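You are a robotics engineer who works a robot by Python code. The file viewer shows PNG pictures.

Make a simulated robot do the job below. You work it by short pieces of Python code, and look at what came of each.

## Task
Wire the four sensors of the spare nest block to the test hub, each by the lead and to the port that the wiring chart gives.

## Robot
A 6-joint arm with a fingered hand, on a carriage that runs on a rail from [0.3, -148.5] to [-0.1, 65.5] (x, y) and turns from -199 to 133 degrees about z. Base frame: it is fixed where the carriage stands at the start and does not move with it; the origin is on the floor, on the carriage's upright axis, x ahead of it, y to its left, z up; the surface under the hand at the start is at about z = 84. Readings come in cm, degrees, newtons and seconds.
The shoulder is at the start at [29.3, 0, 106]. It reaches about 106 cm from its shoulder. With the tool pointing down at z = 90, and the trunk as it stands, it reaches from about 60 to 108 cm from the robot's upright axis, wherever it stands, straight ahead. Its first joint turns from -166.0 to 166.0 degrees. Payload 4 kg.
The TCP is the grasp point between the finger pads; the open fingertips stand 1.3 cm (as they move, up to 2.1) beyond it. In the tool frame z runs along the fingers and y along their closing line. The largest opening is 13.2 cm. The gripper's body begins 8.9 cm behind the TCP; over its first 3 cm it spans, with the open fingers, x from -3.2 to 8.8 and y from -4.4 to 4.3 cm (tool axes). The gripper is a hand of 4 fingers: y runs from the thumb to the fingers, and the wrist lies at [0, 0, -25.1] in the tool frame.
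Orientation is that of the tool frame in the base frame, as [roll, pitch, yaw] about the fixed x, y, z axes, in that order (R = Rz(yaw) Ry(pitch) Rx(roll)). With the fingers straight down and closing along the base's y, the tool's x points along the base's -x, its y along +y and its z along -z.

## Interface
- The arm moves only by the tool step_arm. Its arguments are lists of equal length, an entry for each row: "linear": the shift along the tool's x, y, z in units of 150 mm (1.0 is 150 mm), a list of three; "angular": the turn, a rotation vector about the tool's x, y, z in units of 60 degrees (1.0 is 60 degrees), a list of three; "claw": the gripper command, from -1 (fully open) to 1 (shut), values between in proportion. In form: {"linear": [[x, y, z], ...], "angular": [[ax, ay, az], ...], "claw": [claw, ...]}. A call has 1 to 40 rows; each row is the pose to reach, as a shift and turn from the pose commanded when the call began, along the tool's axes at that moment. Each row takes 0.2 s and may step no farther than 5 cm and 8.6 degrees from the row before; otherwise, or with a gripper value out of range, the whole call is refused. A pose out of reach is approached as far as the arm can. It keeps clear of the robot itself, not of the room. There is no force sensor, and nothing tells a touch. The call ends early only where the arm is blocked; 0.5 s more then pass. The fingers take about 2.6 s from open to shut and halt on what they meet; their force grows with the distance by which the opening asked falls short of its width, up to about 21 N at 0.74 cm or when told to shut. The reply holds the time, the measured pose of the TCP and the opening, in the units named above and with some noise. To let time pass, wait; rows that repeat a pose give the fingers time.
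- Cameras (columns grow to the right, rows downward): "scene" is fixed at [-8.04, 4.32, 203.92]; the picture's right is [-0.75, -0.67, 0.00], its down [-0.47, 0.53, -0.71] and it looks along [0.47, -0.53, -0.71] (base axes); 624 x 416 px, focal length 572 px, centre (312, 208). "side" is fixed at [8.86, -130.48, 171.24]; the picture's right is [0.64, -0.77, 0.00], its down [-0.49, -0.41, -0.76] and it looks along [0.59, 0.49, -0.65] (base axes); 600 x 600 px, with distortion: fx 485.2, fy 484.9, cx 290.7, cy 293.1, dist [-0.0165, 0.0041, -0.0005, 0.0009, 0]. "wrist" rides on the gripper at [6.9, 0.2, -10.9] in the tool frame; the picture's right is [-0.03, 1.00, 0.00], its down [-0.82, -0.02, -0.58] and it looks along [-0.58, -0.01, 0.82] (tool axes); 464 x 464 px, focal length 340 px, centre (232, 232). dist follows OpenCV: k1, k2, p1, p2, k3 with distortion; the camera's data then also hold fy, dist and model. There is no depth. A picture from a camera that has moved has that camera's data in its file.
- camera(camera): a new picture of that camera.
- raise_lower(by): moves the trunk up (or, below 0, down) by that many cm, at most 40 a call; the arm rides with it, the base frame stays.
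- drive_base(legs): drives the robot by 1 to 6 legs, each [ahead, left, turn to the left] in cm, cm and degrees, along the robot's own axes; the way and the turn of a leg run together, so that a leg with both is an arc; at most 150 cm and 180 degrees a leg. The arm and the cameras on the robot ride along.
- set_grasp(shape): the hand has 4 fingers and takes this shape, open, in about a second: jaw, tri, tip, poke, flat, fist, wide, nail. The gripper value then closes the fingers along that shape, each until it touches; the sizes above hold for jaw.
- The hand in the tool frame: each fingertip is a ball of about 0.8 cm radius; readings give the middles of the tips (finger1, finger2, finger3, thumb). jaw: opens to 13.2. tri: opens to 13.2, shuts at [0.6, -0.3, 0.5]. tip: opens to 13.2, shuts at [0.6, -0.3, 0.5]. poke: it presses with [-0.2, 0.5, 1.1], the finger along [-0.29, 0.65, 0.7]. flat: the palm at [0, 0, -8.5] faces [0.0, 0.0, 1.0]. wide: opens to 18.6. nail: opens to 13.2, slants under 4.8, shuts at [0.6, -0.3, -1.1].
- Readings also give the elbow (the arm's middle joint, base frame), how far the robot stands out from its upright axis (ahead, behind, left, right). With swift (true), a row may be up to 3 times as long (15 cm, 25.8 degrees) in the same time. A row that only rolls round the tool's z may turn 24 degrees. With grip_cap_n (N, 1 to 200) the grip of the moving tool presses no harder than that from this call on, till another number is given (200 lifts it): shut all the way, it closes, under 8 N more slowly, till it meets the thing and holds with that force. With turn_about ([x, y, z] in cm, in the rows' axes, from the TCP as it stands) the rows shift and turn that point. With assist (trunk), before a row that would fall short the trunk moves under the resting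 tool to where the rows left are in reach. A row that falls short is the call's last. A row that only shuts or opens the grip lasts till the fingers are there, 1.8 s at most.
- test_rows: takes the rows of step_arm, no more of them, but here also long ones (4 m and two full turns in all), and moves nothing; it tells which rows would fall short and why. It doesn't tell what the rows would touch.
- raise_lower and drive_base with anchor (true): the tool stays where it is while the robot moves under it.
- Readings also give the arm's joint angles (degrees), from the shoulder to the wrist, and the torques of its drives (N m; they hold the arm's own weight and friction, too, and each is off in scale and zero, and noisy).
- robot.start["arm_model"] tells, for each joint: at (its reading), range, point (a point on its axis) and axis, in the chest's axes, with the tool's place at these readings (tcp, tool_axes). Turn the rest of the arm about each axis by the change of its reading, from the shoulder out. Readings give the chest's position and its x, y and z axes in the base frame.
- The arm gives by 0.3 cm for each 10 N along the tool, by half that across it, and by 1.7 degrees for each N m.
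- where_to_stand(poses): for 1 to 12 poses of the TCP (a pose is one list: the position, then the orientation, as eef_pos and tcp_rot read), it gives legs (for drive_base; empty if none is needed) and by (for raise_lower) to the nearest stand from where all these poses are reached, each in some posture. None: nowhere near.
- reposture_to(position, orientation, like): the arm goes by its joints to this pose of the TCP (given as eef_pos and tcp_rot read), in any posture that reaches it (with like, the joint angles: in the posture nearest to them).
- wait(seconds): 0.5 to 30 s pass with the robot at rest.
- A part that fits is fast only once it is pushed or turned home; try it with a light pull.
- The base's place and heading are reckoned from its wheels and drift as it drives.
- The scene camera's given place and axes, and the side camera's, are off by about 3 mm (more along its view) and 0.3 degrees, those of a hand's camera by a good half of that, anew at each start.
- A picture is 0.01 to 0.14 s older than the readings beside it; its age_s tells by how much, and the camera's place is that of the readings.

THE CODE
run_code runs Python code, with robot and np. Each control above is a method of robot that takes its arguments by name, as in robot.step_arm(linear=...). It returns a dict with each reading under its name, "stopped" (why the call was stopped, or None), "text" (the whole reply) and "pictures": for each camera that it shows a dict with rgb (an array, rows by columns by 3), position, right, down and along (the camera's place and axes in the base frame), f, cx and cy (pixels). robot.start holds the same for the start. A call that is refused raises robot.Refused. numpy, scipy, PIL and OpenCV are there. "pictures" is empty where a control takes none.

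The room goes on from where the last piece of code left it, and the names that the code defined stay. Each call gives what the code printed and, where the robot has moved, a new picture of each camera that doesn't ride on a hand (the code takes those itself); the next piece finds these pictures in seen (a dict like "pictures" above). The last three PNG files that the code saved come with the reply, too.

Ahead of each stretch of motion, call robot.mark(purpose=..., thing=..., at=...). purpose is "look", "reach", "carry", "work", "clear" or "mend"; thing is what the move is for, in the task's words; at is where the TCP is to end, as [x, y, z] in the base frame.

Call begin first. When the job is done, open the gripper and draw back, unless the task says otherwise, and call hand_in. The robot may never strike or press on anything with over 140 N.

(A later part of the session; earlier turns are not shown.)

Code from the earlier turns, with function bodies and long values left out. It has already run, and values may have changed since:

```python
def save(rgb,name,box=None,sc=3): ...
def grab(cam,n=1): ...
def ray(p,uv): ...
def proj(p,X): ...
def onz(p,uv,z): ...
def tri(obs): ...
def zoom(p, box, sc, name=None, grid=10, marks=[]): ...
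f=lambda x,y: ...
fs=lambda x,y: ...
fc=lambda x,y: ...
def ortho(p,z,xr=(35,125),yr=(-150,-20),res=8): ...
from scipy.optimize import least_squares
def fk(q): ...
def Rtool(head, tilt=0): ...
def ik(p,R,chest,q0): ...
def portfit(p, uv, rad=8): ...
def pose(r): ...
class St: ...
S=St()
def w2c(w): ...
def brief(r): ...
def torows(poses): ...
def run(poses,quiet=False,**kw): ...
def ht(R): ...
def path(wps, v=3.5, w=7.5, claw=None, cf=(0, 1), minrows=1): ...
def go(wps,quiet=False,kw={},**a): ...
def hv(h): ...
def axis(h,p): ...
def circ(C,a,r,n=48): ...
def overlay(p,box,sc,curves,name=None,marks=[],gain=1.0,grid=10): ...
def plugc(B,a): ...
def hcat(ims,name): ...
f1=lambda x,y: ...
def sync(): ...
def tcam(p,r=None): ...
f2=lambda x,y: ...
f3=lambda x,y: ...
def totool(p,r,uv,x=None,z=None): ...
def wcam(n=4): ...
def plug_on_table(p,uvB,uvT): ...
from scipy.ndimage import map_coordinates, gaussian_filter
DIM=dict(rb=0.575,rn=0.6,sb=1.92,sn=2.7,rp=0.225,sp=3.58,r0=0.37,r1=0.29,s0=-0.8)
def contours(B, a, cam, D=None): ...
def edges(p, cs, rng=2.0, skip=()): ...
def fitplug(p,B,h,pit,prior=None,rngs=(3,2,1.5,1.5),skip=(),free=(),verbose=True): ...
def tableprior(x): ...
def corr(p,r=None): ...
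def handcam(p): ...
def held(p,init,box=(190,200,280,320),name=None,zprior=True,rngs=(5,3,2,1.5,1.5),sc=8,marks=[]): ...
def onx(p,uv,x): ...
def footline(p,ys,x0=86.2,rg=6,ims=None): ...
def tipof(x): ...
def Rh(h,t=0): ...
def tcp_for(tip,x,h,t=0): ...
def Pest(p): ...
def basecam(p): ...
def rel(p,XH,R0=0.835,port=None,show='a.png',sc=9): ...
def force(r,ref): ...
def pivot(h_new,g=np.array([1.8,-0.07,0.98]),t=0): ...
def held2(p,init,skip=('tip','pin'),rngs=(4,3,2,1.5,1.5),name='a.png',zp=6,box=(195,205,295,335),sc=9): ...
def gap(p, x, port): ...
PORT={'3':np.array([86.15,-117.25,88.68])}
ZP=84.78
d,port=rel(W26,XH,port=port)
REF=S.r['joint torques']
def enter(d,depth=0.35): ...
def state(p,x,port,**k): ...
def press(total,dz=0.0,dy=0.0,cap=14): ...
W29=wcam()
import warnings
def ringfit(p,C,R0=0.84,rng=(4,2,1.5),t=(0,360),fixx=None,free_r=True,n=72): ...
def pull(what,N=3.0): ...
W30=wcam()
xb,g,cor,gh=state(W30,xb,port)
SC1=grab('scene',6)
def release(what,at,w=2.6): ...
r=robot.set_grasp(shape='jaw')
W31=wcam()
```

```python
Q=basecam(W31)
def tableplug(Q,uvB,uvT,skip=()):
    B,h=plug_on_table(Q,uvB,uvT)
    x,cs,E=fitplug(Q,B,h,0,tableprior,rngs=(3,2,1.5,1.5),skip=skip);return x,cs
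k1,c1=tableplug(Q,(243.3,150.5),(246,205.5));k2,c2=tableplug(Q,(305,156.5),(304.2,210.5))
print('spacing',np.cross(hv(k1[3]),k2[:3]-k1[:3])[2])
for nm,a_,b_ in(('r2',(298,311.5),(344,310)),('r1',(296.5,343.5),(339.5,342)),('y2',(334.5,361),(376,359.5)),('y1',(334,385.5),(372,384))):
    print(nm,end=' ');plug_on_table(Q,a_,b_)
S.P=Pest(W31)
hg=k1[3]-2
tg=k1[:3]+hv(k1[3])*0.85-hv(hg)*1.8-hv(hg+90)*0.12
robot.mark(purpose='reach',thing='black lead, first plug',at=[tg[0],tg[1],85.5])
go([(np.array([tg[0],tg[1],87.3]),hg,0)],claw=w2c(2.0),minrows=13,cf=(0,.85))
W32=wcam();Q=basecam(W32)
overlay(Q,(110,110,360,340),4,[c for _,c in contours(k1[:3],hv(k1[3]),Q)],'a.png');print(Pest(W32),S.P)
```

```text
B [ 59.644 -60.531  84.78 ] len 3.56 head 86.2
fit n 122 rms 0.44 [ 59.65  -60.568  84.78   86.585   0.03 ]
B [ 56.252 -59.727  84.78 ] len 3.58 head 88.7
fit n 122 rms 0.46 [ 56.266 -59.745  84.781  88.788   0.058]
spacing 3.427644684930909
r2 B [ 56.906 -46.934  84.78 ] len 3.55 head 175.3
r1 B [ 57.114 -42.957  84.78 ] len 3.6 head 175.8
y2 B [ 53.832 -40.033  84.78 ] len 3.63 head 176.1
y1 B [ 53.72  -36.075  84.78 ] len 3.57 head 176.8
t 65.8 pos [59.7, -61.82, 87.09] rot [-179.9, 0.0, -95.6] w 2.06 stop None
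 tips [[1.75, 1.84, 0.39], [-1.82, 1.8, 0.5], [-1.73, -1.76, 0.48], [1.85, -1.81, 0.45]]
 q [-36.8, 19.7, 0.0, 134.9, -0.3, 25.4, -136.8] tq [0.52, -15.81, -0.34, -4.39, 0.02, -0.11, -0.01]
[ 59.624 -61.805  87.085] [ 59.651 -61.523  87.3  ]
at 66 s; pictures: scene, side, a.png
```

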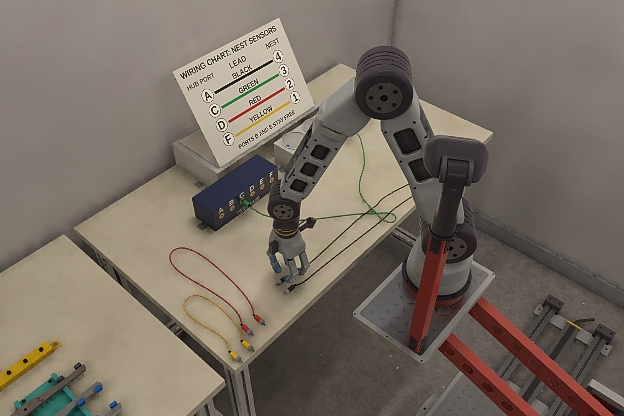

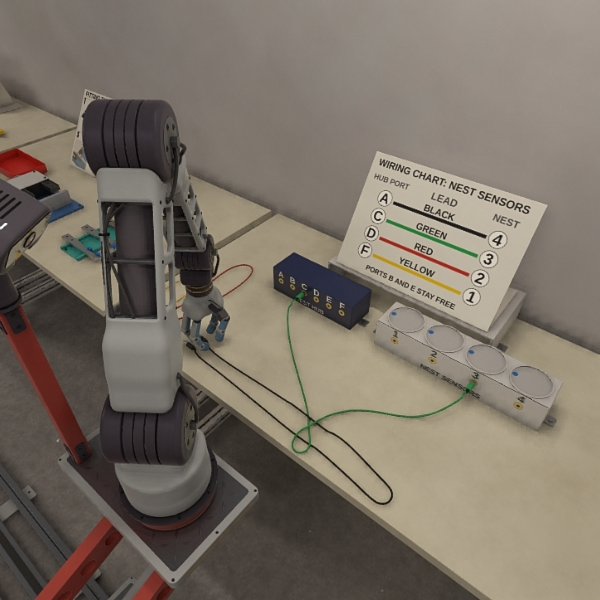

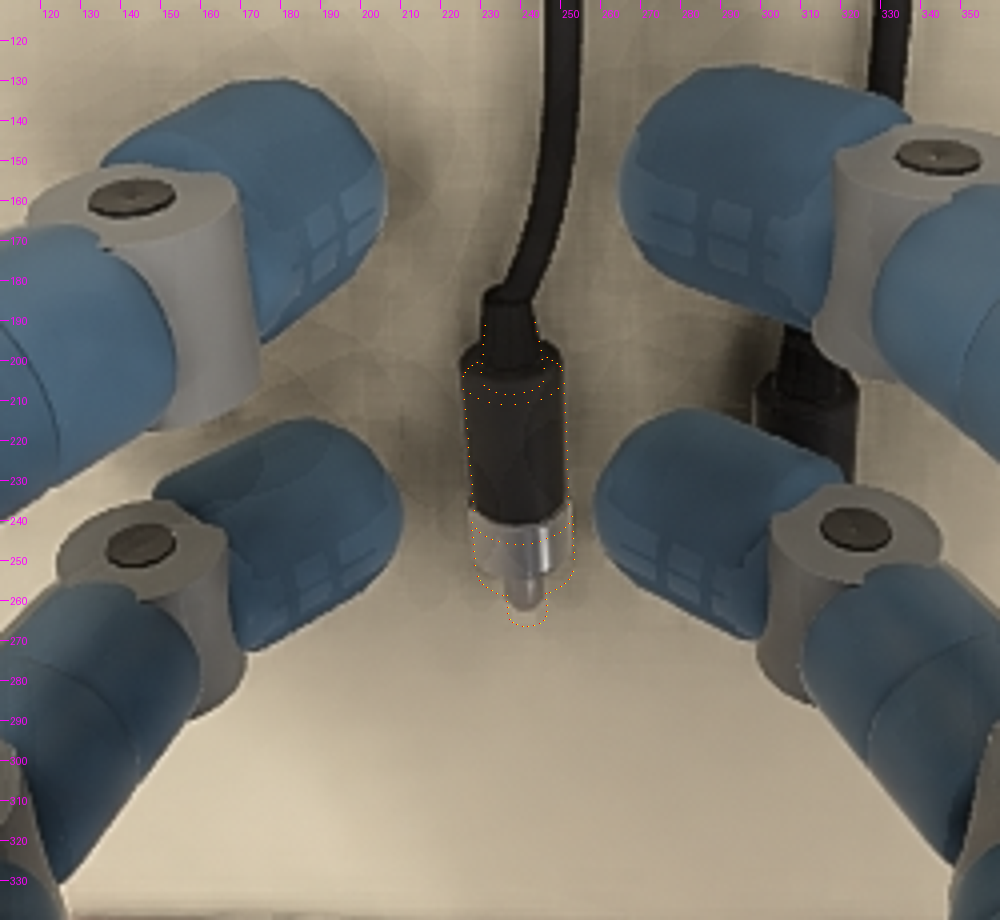

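```python
REF=S.r['joint torques']
p=S.P.copy();p[2]=85.4
go([(p,hg,0)],v=0.8)
W33=wcam();Q=basecam(W33);print(force(S.r,REF))
overlay(Q,(110,110,360,340),4,[c for _,c in contours(k1[:3],hv(k1[3]),Q)],'a.png');print(Pest(W33),S.P)
```

```text
t 66.9 pos [59.52, -61.73, 85.39] rot [-179.9, 0.1, -95.6] w 2.06 stop None
 tips [[1.75, 1.73, 0.49], [-1.82, 1.8, 0.5], [-1.73, -1.76, 0.48], [1.85, -1.81, 0.45]]
 q [-36.9, 22.1, 0.0, 135.4, -0.3, 22.4, -136.7] tq [1.13, -13.79, -0.42, -2.75, -0.04, -0.19, 0.02]
[ 1.014 -0.537 -7.108]
[ 59.555 -61.695  85.416] [ 59.651 -61.523  85.4  ]
at 67 s; pictures: scene, side, a.png
```

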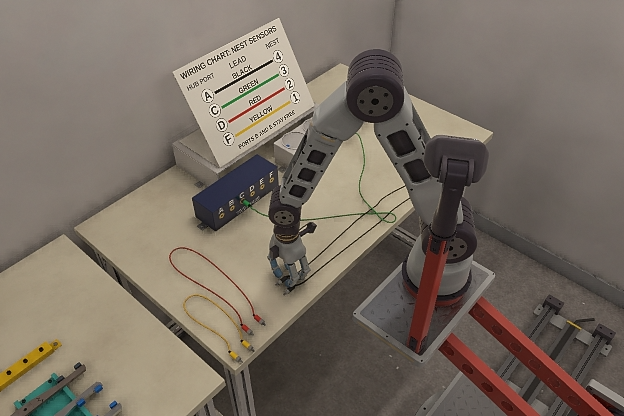

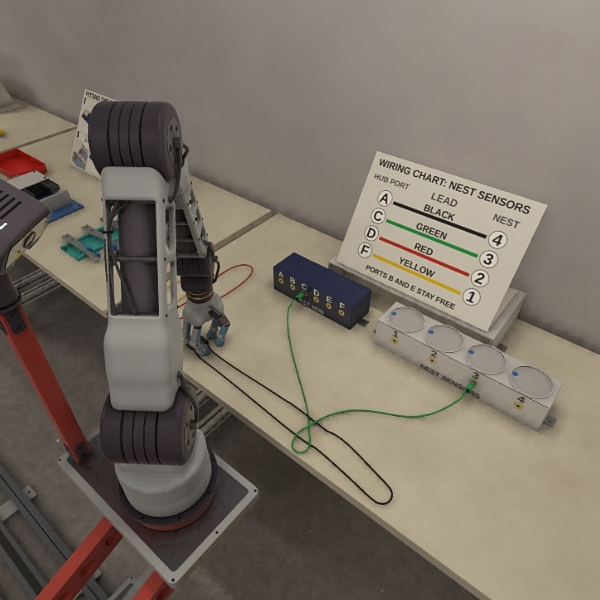

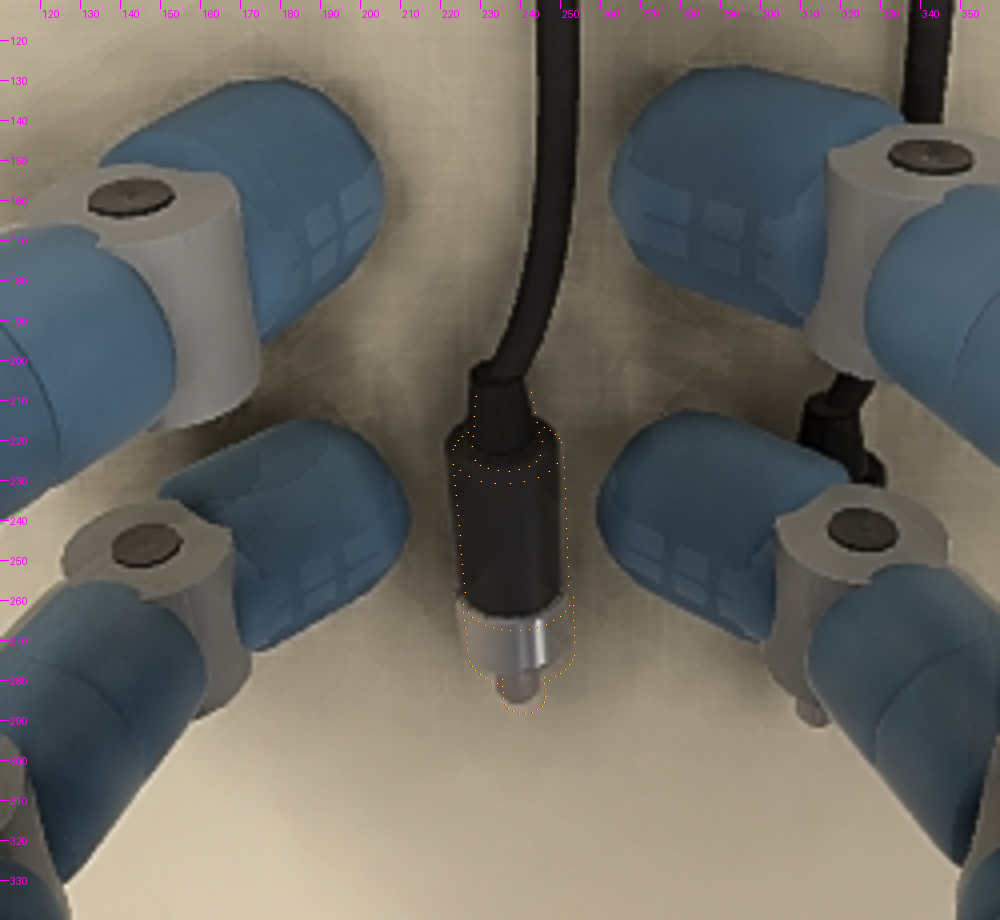

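```python
p=S.P.copy()
r=run([(p,S.R,1.0),(p,S.R,1.0)],grip_cap_n=5)
W34=wcam();print(force(S.r,REF),Pest(W34))
overlay(W34,(110,110,360,340),4,[],'a.png',gain=1.5)
```

```text
t 67.8 pos [59.55, -61.74, 85.4] rot [-179.8, 0.1, -95.6] w 0.46 stop None
 tips [[1.8, 1.03, 0.5], [-1.77, 1.3, 0.46], [-1.75, -1.29, 0.5], [1.86, -0.78, 0.5]]
 q [-36.8, 22.0, 0.0, 135.5, -0.3, 22.3, -136.8] tq [0.45, -13.21, -0.35, -2.56, 0.02, 0.03, -0.04]
[-0.447  0.098 -7.286] [ 59.584 -61.696  85.441]
at 68 s; pictures: scene, side, a.png
```

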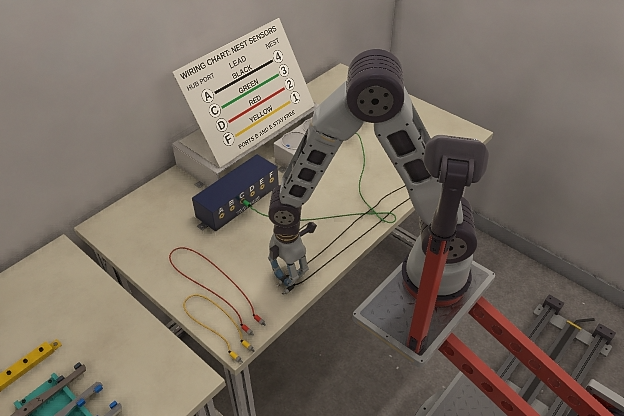

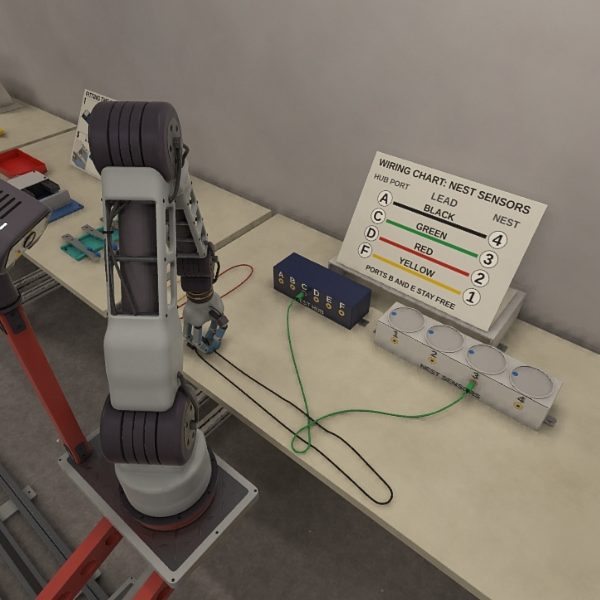

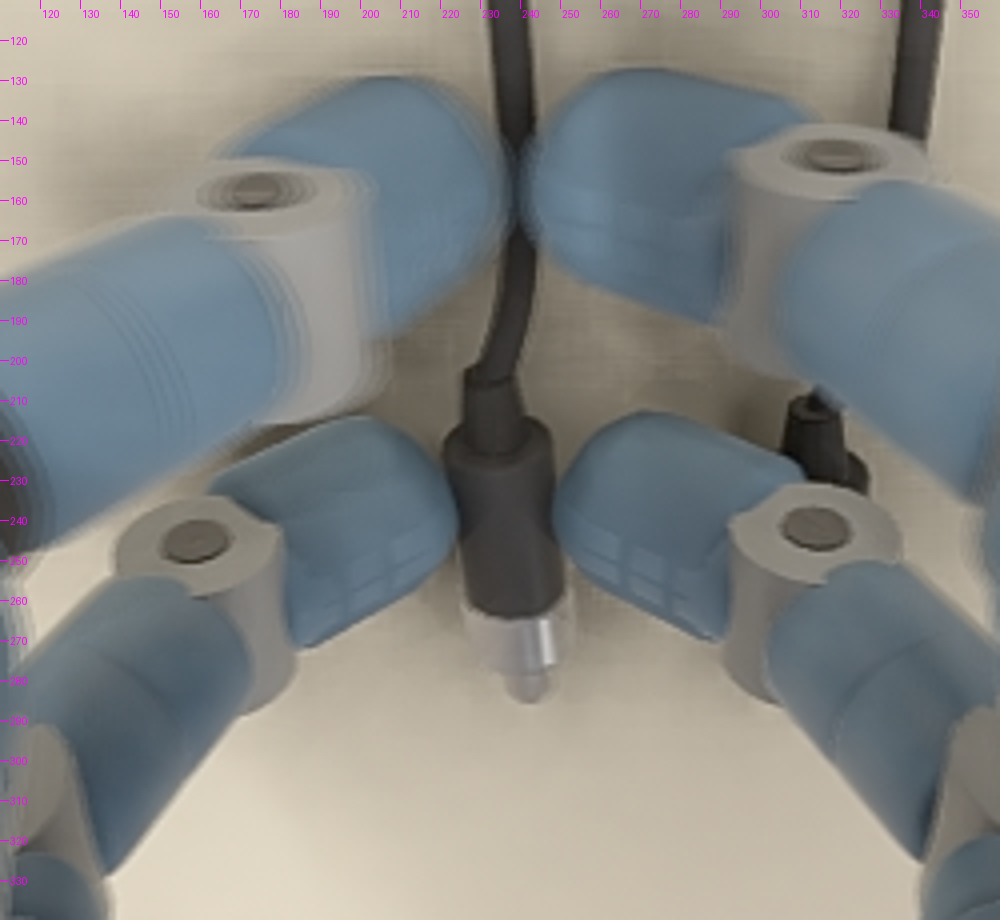

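```python
Wa=wcam(2)
robot.mark(purpose='carry',thing='black lead, plug for port A',at=[80.6,-62.2,89.3])
p=S.P.copy()
r=run([(p+[0,0,.1],S.R,1.0),(p+[0,0,.5],S.R,1.0),(p+[0,0,1.2],S.R,1.0)])
W35=wcam();print(force(S.r,REF),Pest(W35))
hcat([overlay(Wa,(170,130,310,310),5,[],gain=1.5),overlay(W35,(170,130,310,310),5,[],gain=1.5)],'a.png')
```

```text
t 69.4 pos [59.59, -61.69, 86.61] rot [-179.9, 0.0, -95.6] w 0.0 stop None
 tips [[1.81, 0.83, 0.54], [-1.82, 1.11, 0.49], [-1.76, -1.17, 0.51], [1.89, -0.21, 0.6]]
 q [-36.8, 20.6, 0.0, 135.1, -0.3, 24.2, -136.7] tq [-0.04, -15.11, -0.23, -4.12, 0.05, -0.08, -0.04]
[-0.605  0.759 -1.599] [ 59.589 -61.68   86.525]
at 69 s; pictures: scene, side, a.png
```

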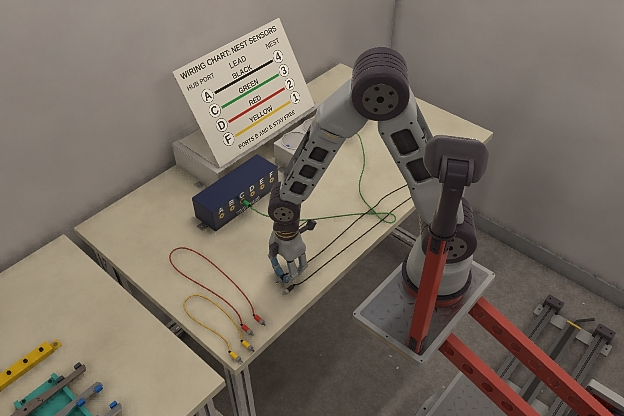

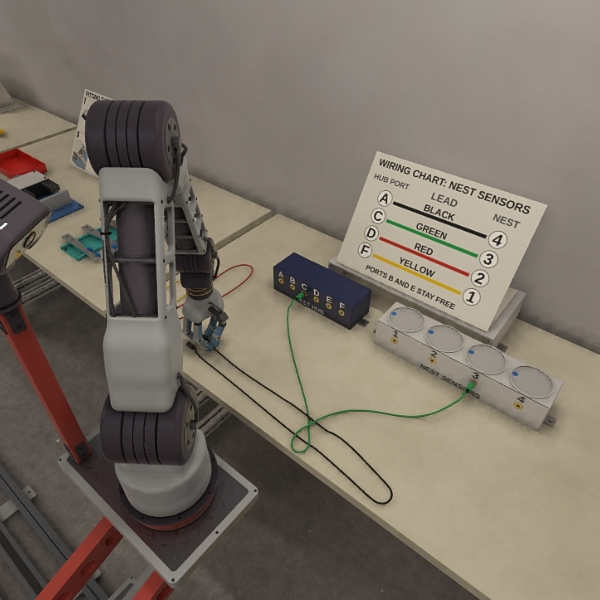

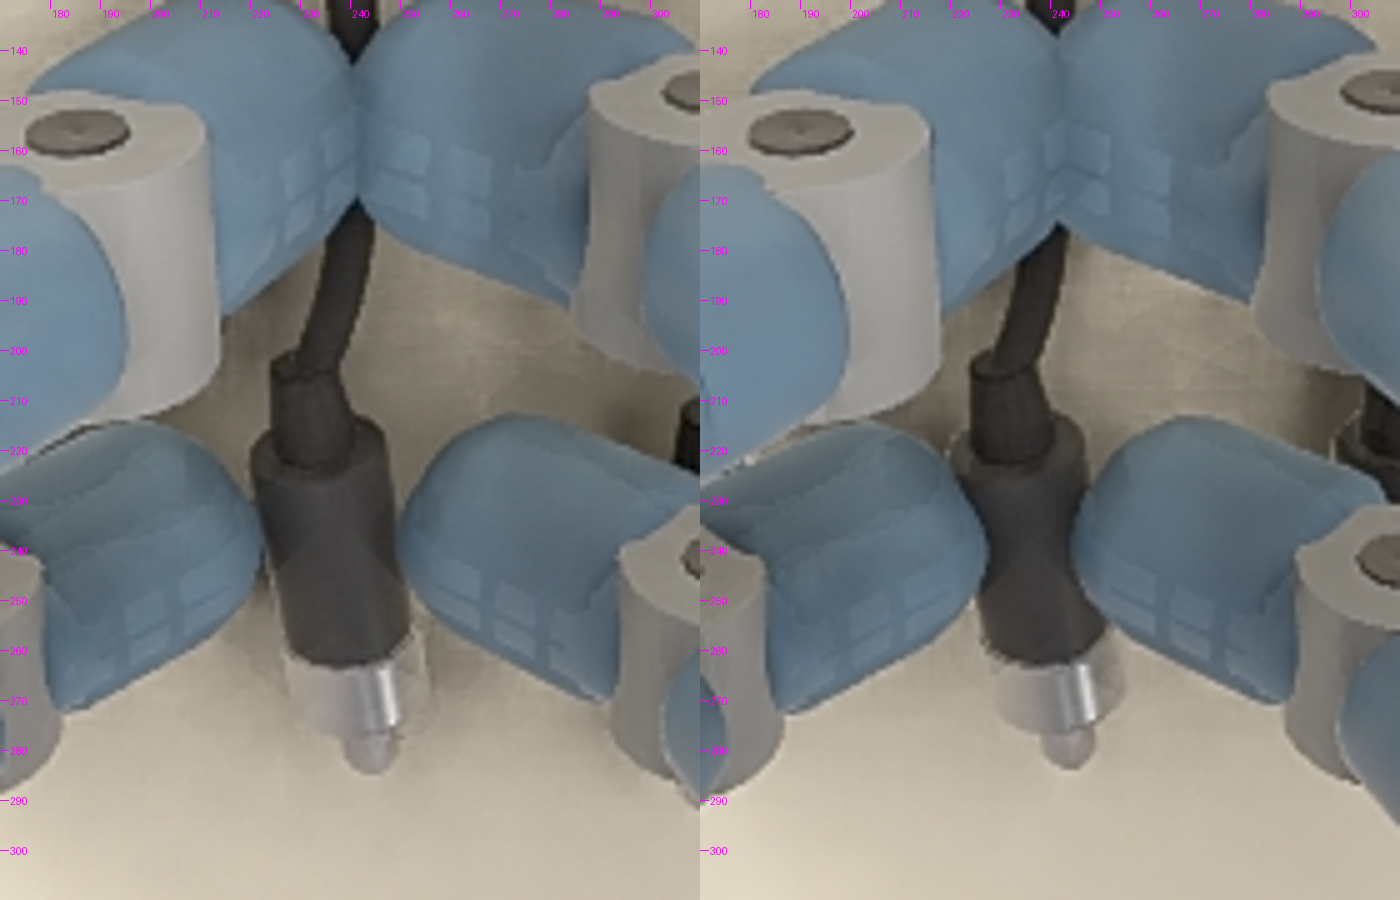

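```python
def heldinit(p,uvB,uvT,**k):
    H=handcam(p);z=-np.mean([S.r['fingertips'][1][2],S.r['fingertips'][2][2]])-0.15
    Bi=onz(H,uvB,z);Ti=onz(H,uvT,z);hi=np.degrees(np.arctan2(*(Ti-Bi)[1::-1]))
    return held(p,[*Bi,hi,0],**k)
XH,im=heldinit(W35,(233.5,220.5),(243.8,280),name='b.png',box=(190,185,280,305),rngs=(3,2,1.5,1.5))
port=np.array([85.92,-62.33,88.68]);XW=85.92
S.P=Pest(W35)
he=-min(XH[3],12)*0.75
tg=tcp_for(port-[1.0,0,0],XH,he)
robot.mark(purpose='carry',thing='black lead, plug for port A',at=list(tg))
go([(S.P+[1.5,0,2.5],78,0),(np.array([72,-61.5,90.5]),30,0),(tg+[-2.0,0,0],he+3,0),(tg,he,0)],v=2.5,w=7)
W36=wcam()
REF=S.r['joint torques']
d,port=rel(W36,XH,port=port)
```

```text
fit n 96 rms 0.49 [ 1.161 -0.139 -0.993  7.207  0.966]
 tip [ 4.683  0.306 -0.933] grip [ 1.8   -0.058 -0.982] tip px [244.005 280.277]
t 73.0 pos [80.3, -62.28, 89.45] rot [180.0, 0.0, 174.4] w 0.0 stop None
 tips [[1.81, 0.83, 0.54], [-1.82, 1.11, 0.49], [-1.76, -1.17, 0.51], [1.84, -0.25, 0.6]]
 q [-23.2, 33.4, 0.0, 103.1, -0.1, 43.3, -60.6] tq [0.81, -22.25, -0.36, -6.46, 0.06, -0.16, 0.01]
port [ 85.92  -62.366  88.662   0.843] 72 0.11 tip [ 85.042 -62.441  88.536] port-tip [0.878 0.075 0.126] Pest [ 80.351 -62.289  89.47 ] cmd [ 80.229 -62.194  89.613]
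at 73 s; pictures: scene, side, b.png, a.png
```

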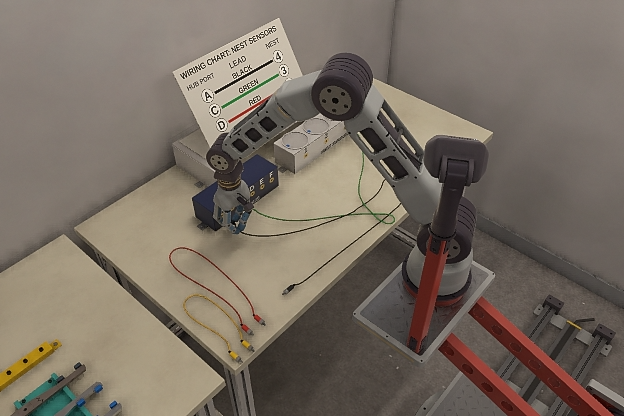

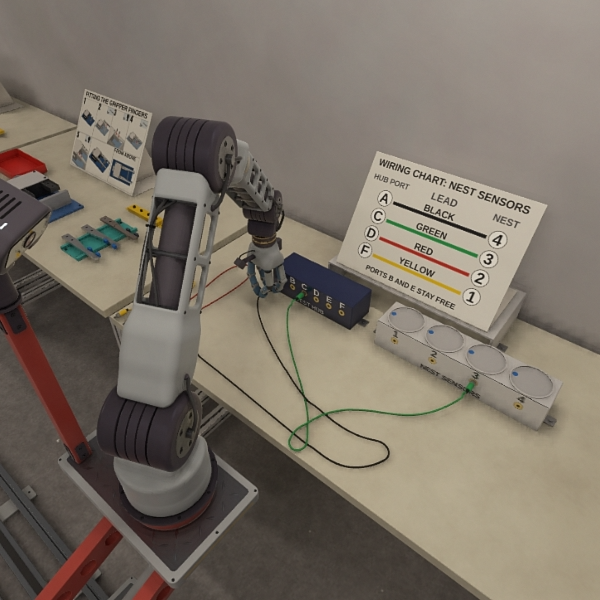

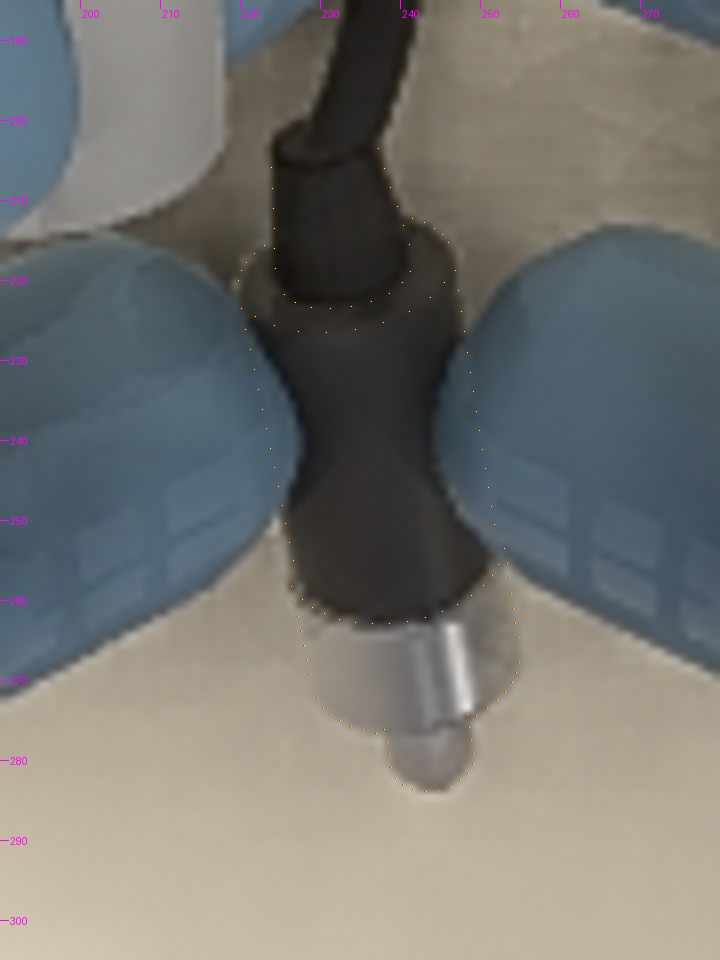

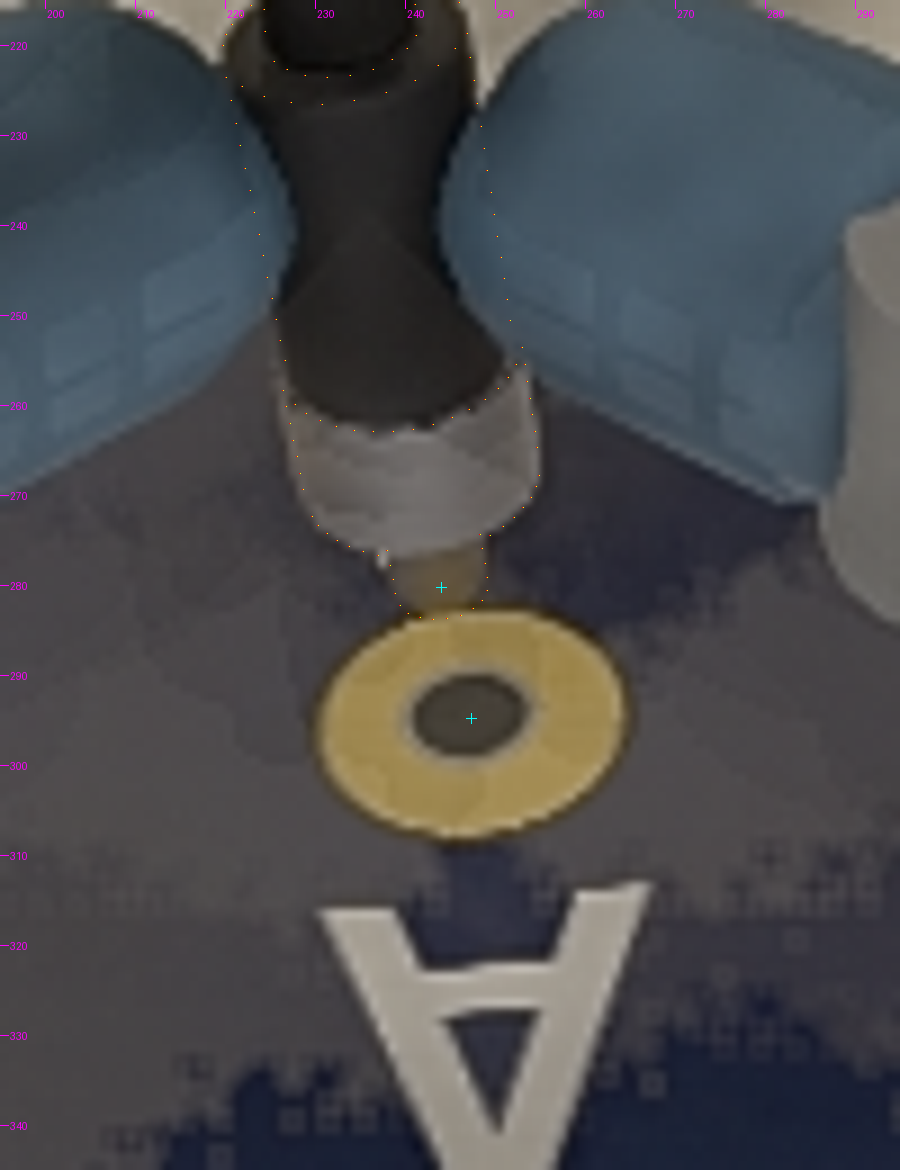

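```python
def held3(p,init,zg,skip=(),rngs=(3,2,1.5,1.5),name=None,box=(195,185,295,315),sc=8,wp=0.0):
    H=handcam(p)
    def pr(x):
        a=axis(x[3],x[4]);g=x[:3]+a*(1.8-x[0])/a[0];return [(g[2]-zg)*60,x[4]*wp]
    x0=np.array(init,float);o=H['position'];x0[:3]=o+(x0[:3]-o)*(zg-o[2])/(x0[2]-o[2])
    x,cs,E=fitplug(H,x0[:3],x0[3],x0[4],pr,rngs=rngs,skip=skip)
    a=axis(x[3],x[4]);tip=tipof(x);print(' tip',tip,'grip',x[:3]+a*(1.8-x[0])/a[0],'tip px',proj(H,tip))
    return x,overlay(H,box,sc,cs,name,gain=1.4)
ZG=ZP-85.43
xa,ia=held3(Wa,XH,ZG,sc=7);XH,ib=held3(W35,XH,ZG,sc=7);hcat([ia,ib],'b.png')
BOX=(195,195,295,325)
def rel(p,XH,R0=0.84,port=None,show='a.png',sc=9):
    Q=basecam(p);x,n,e,c=ringfit(Q,port,R0=R0,fixx=XW)
    tipb=Pest(p)+Q['M']@tipof(XH);d=x[:3]-tipb
    print('port',x,n,round(e,2),'tip',tipb,'port-tip',d,'Pest',Pest(p),'cmd',S.P)
    H=handcam(p);cs=[c_ for _,c_ in contours(XH[:3],axis(XH[3],XH[4]),H)]
    im=overlay(H,BOX,sc,cs,show,gain=1.3,marks=[proj(Q,x[:3]),proj(H,tipof(XH))])
    return d,x[:3]
d,port=rel(W36,XH,port=port,show=None)
```

```text
fit n 106 rms 0.61 [ 0.932 -0.127 -0.657  7.23   0.238]
 tip [ 4.453  0.32  -0.642] grip [ 1.8   -0.017 -0.653] tip px [244.442 280.989]
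fit n 94 rms 0.58 [ 0.907 -0.136 -0.634  7.05  -1.207]
 tip [ 4.429  0.299 -0.709] grip [ 1.8   -0.026 -0.653] tip px [243.961 279.652]
port [ 85.92  -62.366  88.662   0.843] 72 0.12 tip [ 84.789 -62.423  88.761] port-tip [ 1.131  0.057 -0.099] Pest [ 80.351 -62.289  89.47 ] cmd [ 80.229 -62.194  89.613]
at 73 s; pictures: b.png
```

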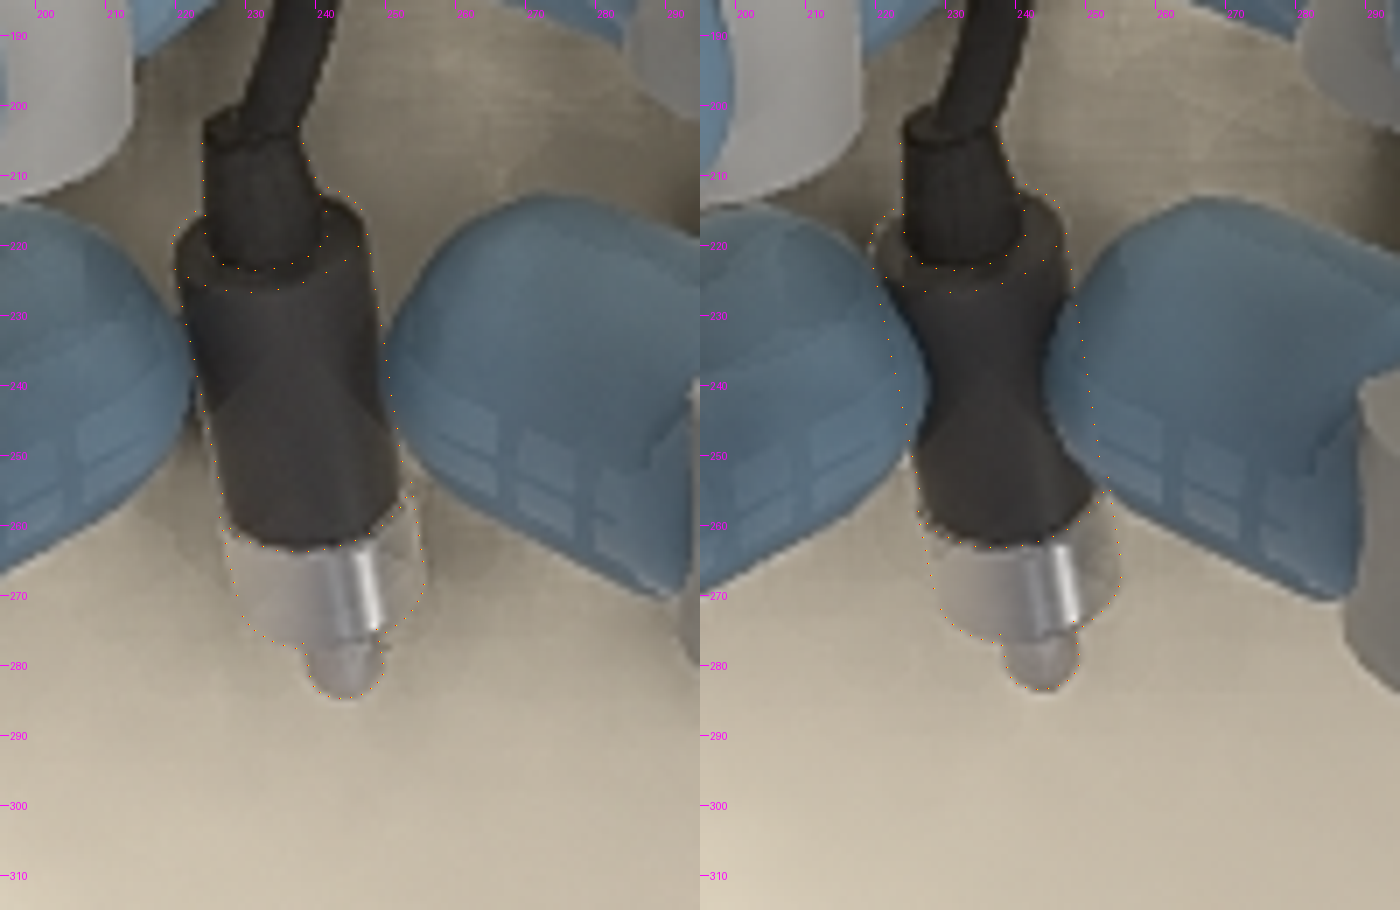

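```python
robot.mark(purpose='work',thing='black plug into port A',at=list(S.P+[2.0,0,0]))
d[2]+=0.03
enter(d,0.35)
W37=wcam();print(force(S.r,REF))
def state(p,x,port,zg,**k):
    x,im=held3(p,x,zg,skip=('tip','pin'),name=k.pop('name','a.png'),box=BOX,sc=9,rngs=(4,3,2,1.5,1.5),**k);Q=basecam(p);a=Q['M']@axis(x[3],x[4]);g=gap(p,x,port)
    ah=axis(x[3],x[4]);gh=x[:3]+ah*(1.8-x[0])/ah[0];L=(tipof(x)-gh)@ah-(0.79-g)
    print(' axis',a,'lever',round(L,2),'F',force(S.r,REF),'Pest',Pest(p),'cmd',S.P)
    return x,g,np.array([0,a[1]*L,a[2]*L]),gh
xb,g,cor,gh=state(W37,XH,port,ZG)
```

```text
t 74.4 pos [81.62, -62.16, 89.47] rot [-179.9, -0.1, 174.5] w 0.0 stop None
 tips [[1.81, 0.83, 0.54], [-1.76, 1.14, 0.44], [-1.76, -1.17, 0.51], [1.84, -0.25, 0.6]]
 q [-22.7, 34.8, 0.0, 100.5, -0.1, 44.7, -61.2] tq [1.29, -23.71, -0.2, -8.66, -0.24, -1.17, -0.05]
[4.278 0.356 1.165]
fit n 79 rms 0.64 [ 0.823 -0.166 -0.633  6.276 -1.168]
 tip [ 4.351  0.222 -0.706] grip [ 1.8   -0.059 -0.653] tip px [242.319 278.52 ]
gap 0.705 ring [ 85.92  -62.289  88.812] 40 0.12
 axis [ 1.     0.014 -0.023] lever 2.48 F [4.278 0.356 1.165] Pest [ 81.717 -62.117  89.459] cmd [ 81.71  -62.137  89.544]
at 74 s; pictures: scene, side, a.png
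```

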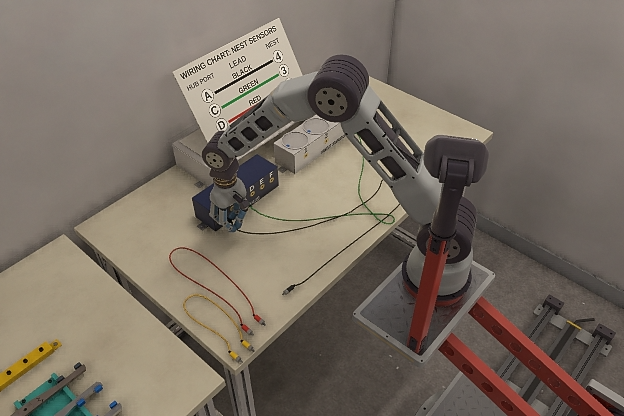

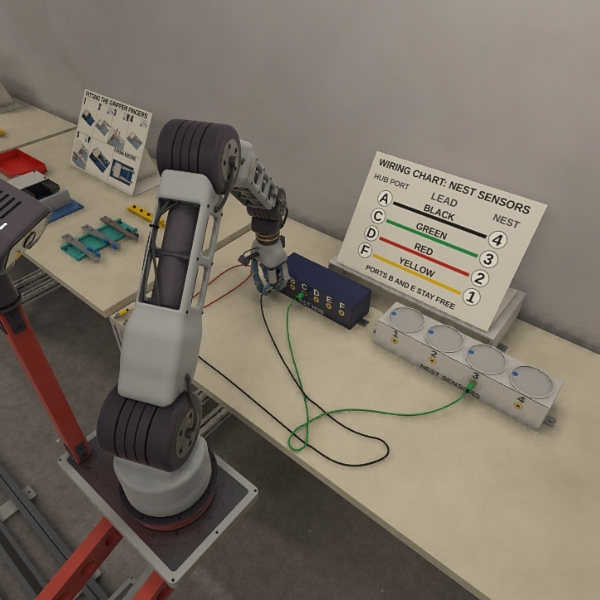

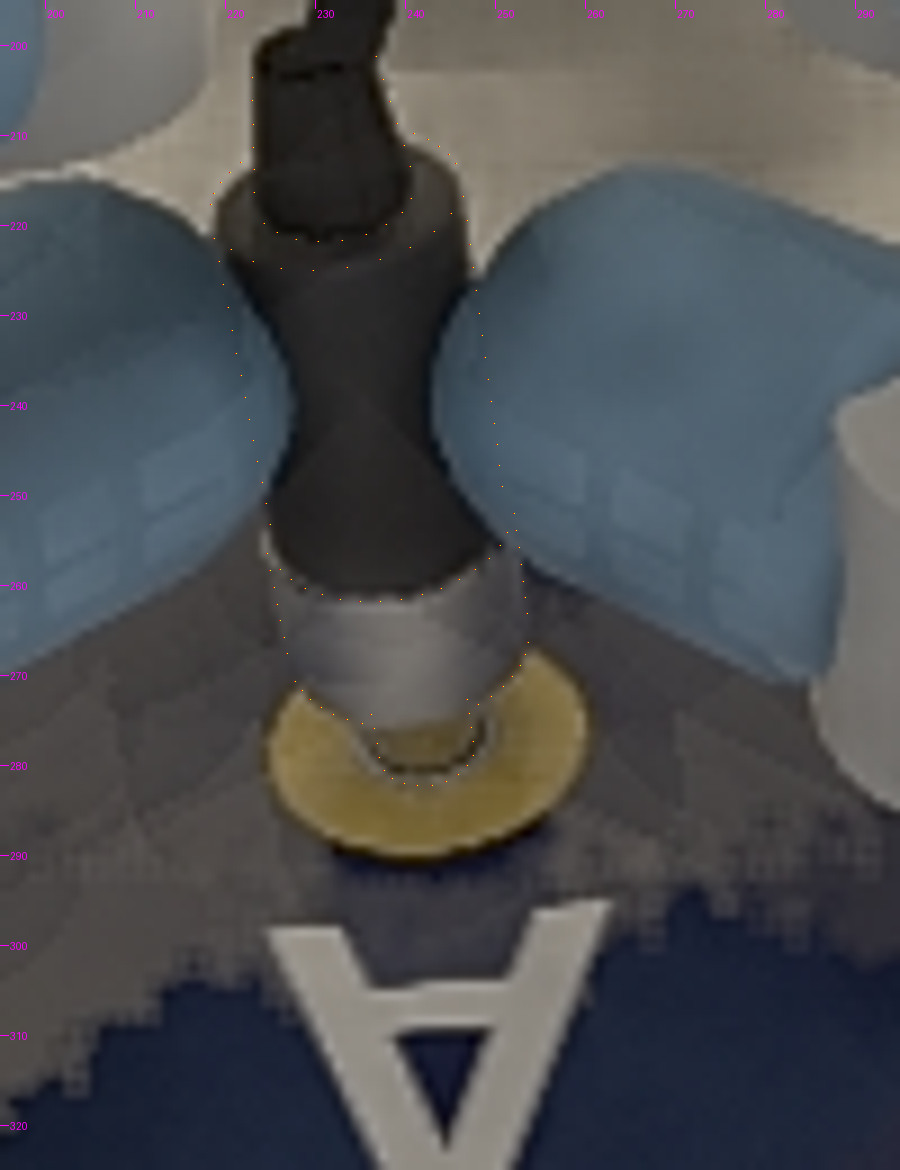

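```python
cor[2]=0
go([(S.P+[0.12,0,0],S.h,0),(pivot(-2,gh)+cor+[0.3,0,0],-2,0)],v=0.25,w=3)
W38=wcam()
xb,g,cor,gh=state(W38,xb,port,ZG,name='b.png')
if g<0.62 and abs(cor[1])<.15:
    press(0.5,dy=cor[1],cap=11)
    W39=wcam()
    xb,g,cor,gh=state(W39,xb,port,ZG)
```

```text
t 75.2 pos [81.81, -62.24, 89.34] rot [179.9, -0.2, 177.9] w 0.0 stop None
 tips [[1.81, 0.83, 0.54], [-1.79, 1.07, 0.4], [-1.76, -1.17, 0.51], [1.87, -0.2, 0.56]]
 q [-22.5, 35.0, 0.0, 100.2, 0.3, 44.9, -65.1] tq [1.56, -24.03, -0.47, -10.01, -0.23, -1.69, -0.03]
fit n 80 rms 0.66 [ 0.768 -0.171 -0.649  3.206 -0.344]
 tip [ 4.312  0.027 -0.67 ] grip [ 1.8   -0.113 -0.655] tip px [238.202 278.503]
gap 0.614 ring [ 85.92  -62.407  88.642] 40 0.09
 axis [ 1.     0.02  -0.011] lever 2.34 F [6.35  1.026 1.547] Pest [ 81.761 -62.3    89.363] cmd [ 82.    -62.208  89.544]
t 76.3 pos [82.18, -62.08, 89.46] rot [179.9, -0.3, 177.9] w 0.0 stop None
 tips [[1.81, 0.83, 0.54], [-1.79, 1.07, 0.4], [-1.78, -1.13, 0.54], [1.87, -0.2, 0.56]]
 q [-22.4, 35.5, 0.0, 99.2, 0.3, 45.6, -65.3] tq [2.95, -24.18, -0.27, -10.6, -0.63, -2.24, -0.07]
fit n 49 rms 0.61 [ 0.729 -0.067 -0.584  3.381 -3.494]
 tip [ 4.266  0.141 -0.8  ] grip [ 1.8   -0.004 -0.65 ] tip px [240.553 275.84 ]
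gap 0.261 ring [ 85.92  -62.374  88.724] 40 0.06
 axis [ 0.997  0.024 -0.067] lever 1.95 F [ 9.347 -0.308  0.685] Pest [ 82.156 -62.1    89.522] cmd [ 82.5   -62.16   89.544]
at 77 s; pictures: scene, side, b.png, a.png
```

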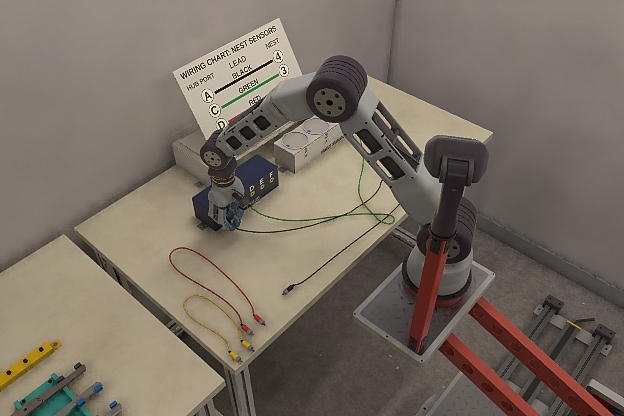

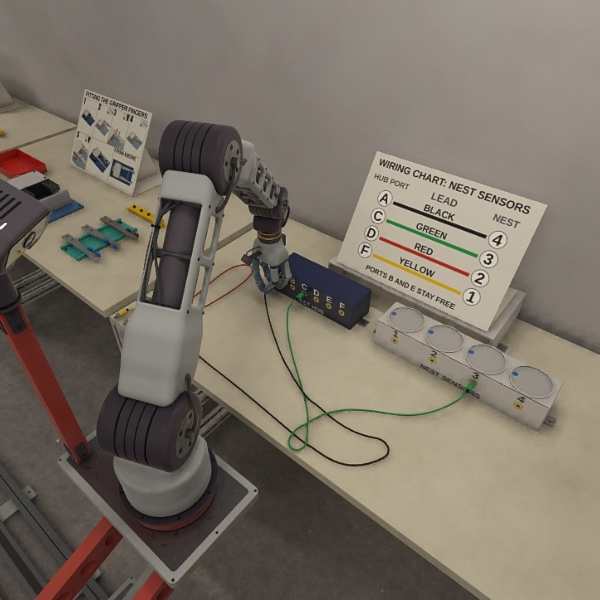

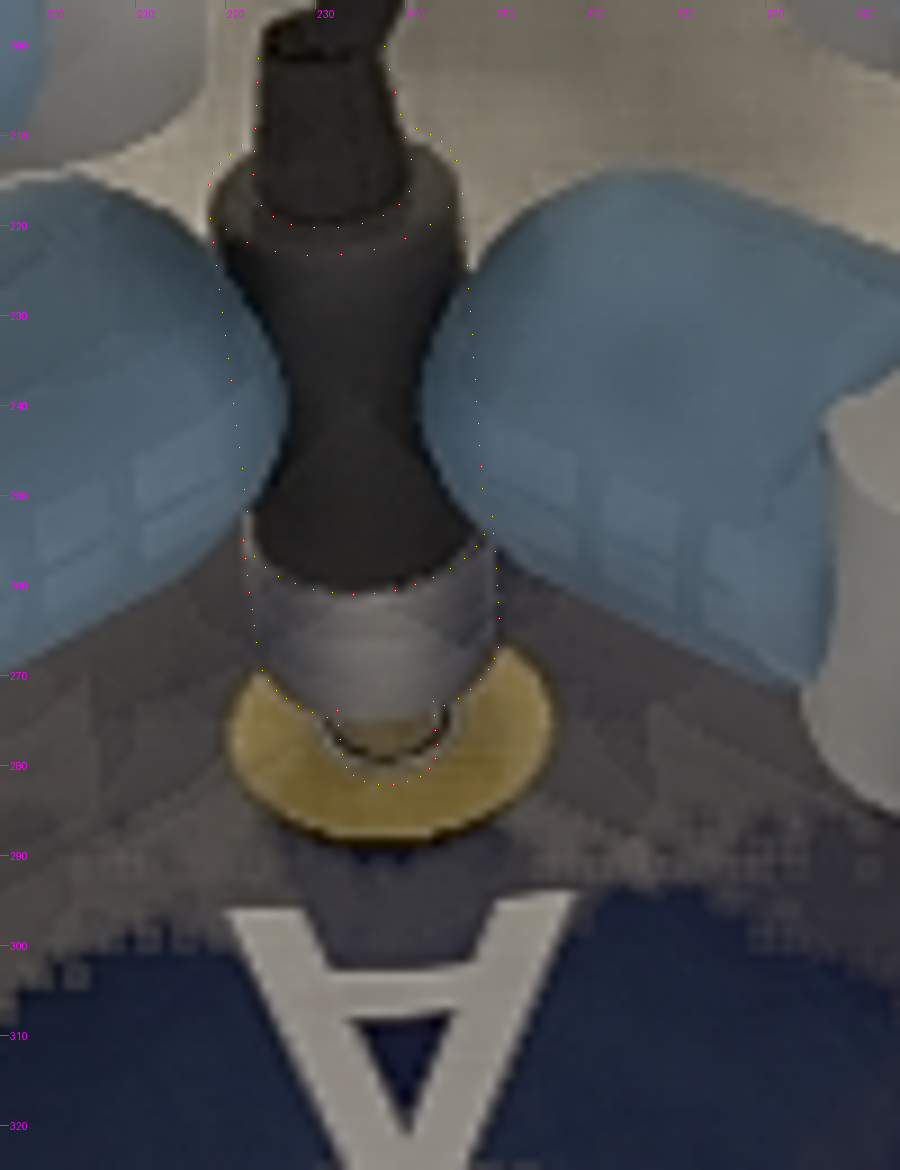

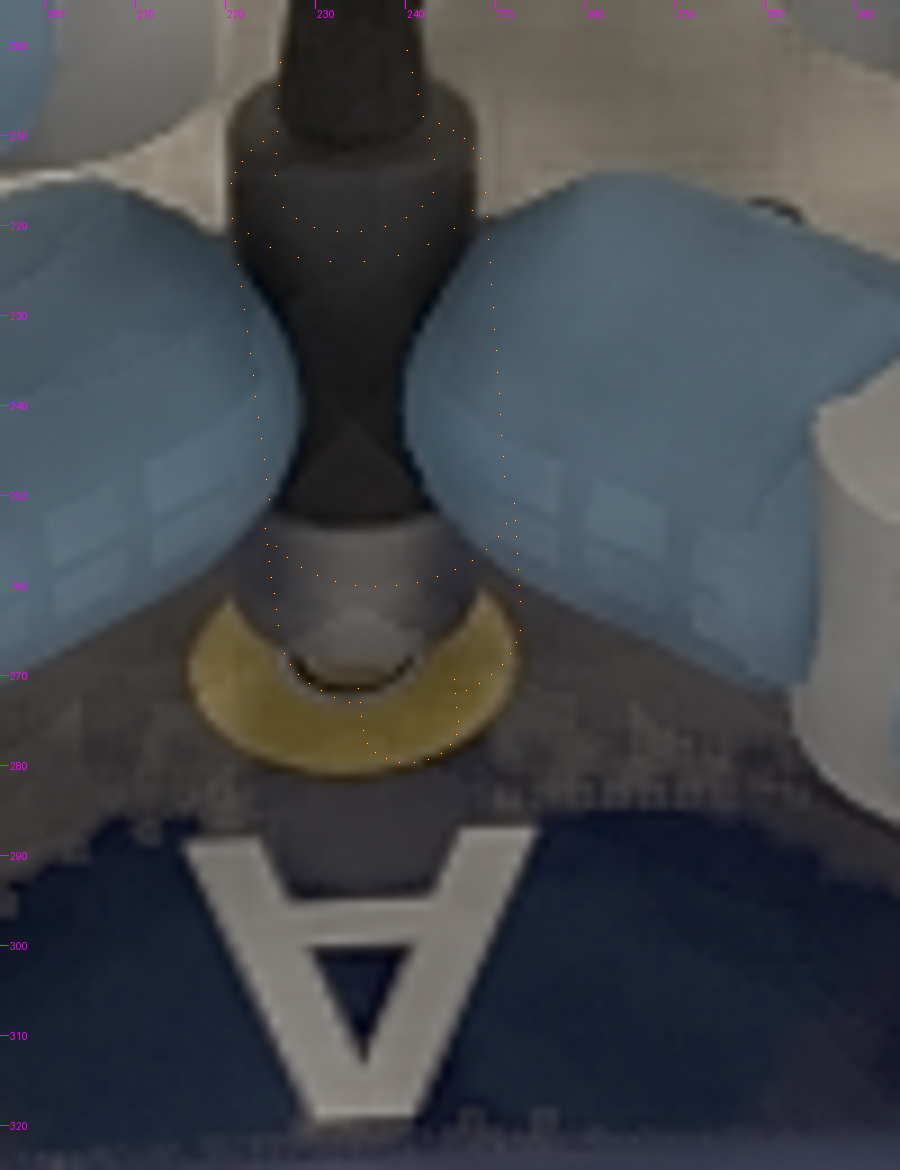

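```python
Wb=wcam(4)
H=handcam(Wb);Q=basecam(Wb)
rf,n,e,c=ringfit(Q,port,R0=0.84,fixx=XW,free_r=False,t=(15,165),n=40)
ph=Q['M'].T@(rf[:3]-Pest(Wb));print('port in hand',ph,proj(H,ph))
def fit_in_port(p,ph,init):
    # the plug's axis goes through the port's centre
    H=handcam(p)
    def pr(x):
        a=axis(x[3],x[4]);v=ph-x[:3];v=v-(v@a)*a;return list(v*60)
    x,cs,E=fitplug(H,np.array(init[:3]),init[3],init[4],pr,rngs=(4,3,2,1.5,1.5),skip=('tip','pin'))
    a=axis(x[3],x[4]);g=(ph-x[:3])@a-DIM['sn'];gh=x[:3]+a*(1.8-x[0])/a[0];print(' gap',round(g,2),'grip',gh)
    return x,g,gh,overlay(H,(195,175,285,305),7,cs,None,gain=1.6)
ims=[]
for pit in(3,9):
    a=axis(0,pit);x,g,gh,im=fit_in_port(Wb,ph,[*(ph-a*3.3),0,pit]);ims.append(im)
hcat(ims,'a.png')
Q=basecam(W38);rf,n,e,c=ringfit(Q,port,R0=0.84,fixx=XW,free_r=False,t=(15,165),n=40);ph0=Q['M'].T@(rf[:3]-Pest(W38));print(ph0)
_=fit_in_port(W38,ph0,[*(ph0-axis(3,0)*3.37),3,0])
```

```text
port in hand [ 3.72  -0.129 -0.874] [234.589 266.197]
fit n 66 rms 0.54 [ 0.554 -0.035 -1.138 -1.689  4.656]
 gap 0.42 grip [ 1.8   -0.072 -1.036]
fit n 66 rms 0.56 [ 0.56  -0.035 -1.15  -1.703  4.897]
 gap 0.41 grip [ 1.8   -0.072 -1.044]
[ 4.164  0.04  -0.711]
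fit n 79 rms 0.59 [ 0.845 -0.173 -0.767  3.359  0.861]
 gap 0.57 grip [ 1.8   -0.117 -0.752]
at 77 s; pictures: a.png
```

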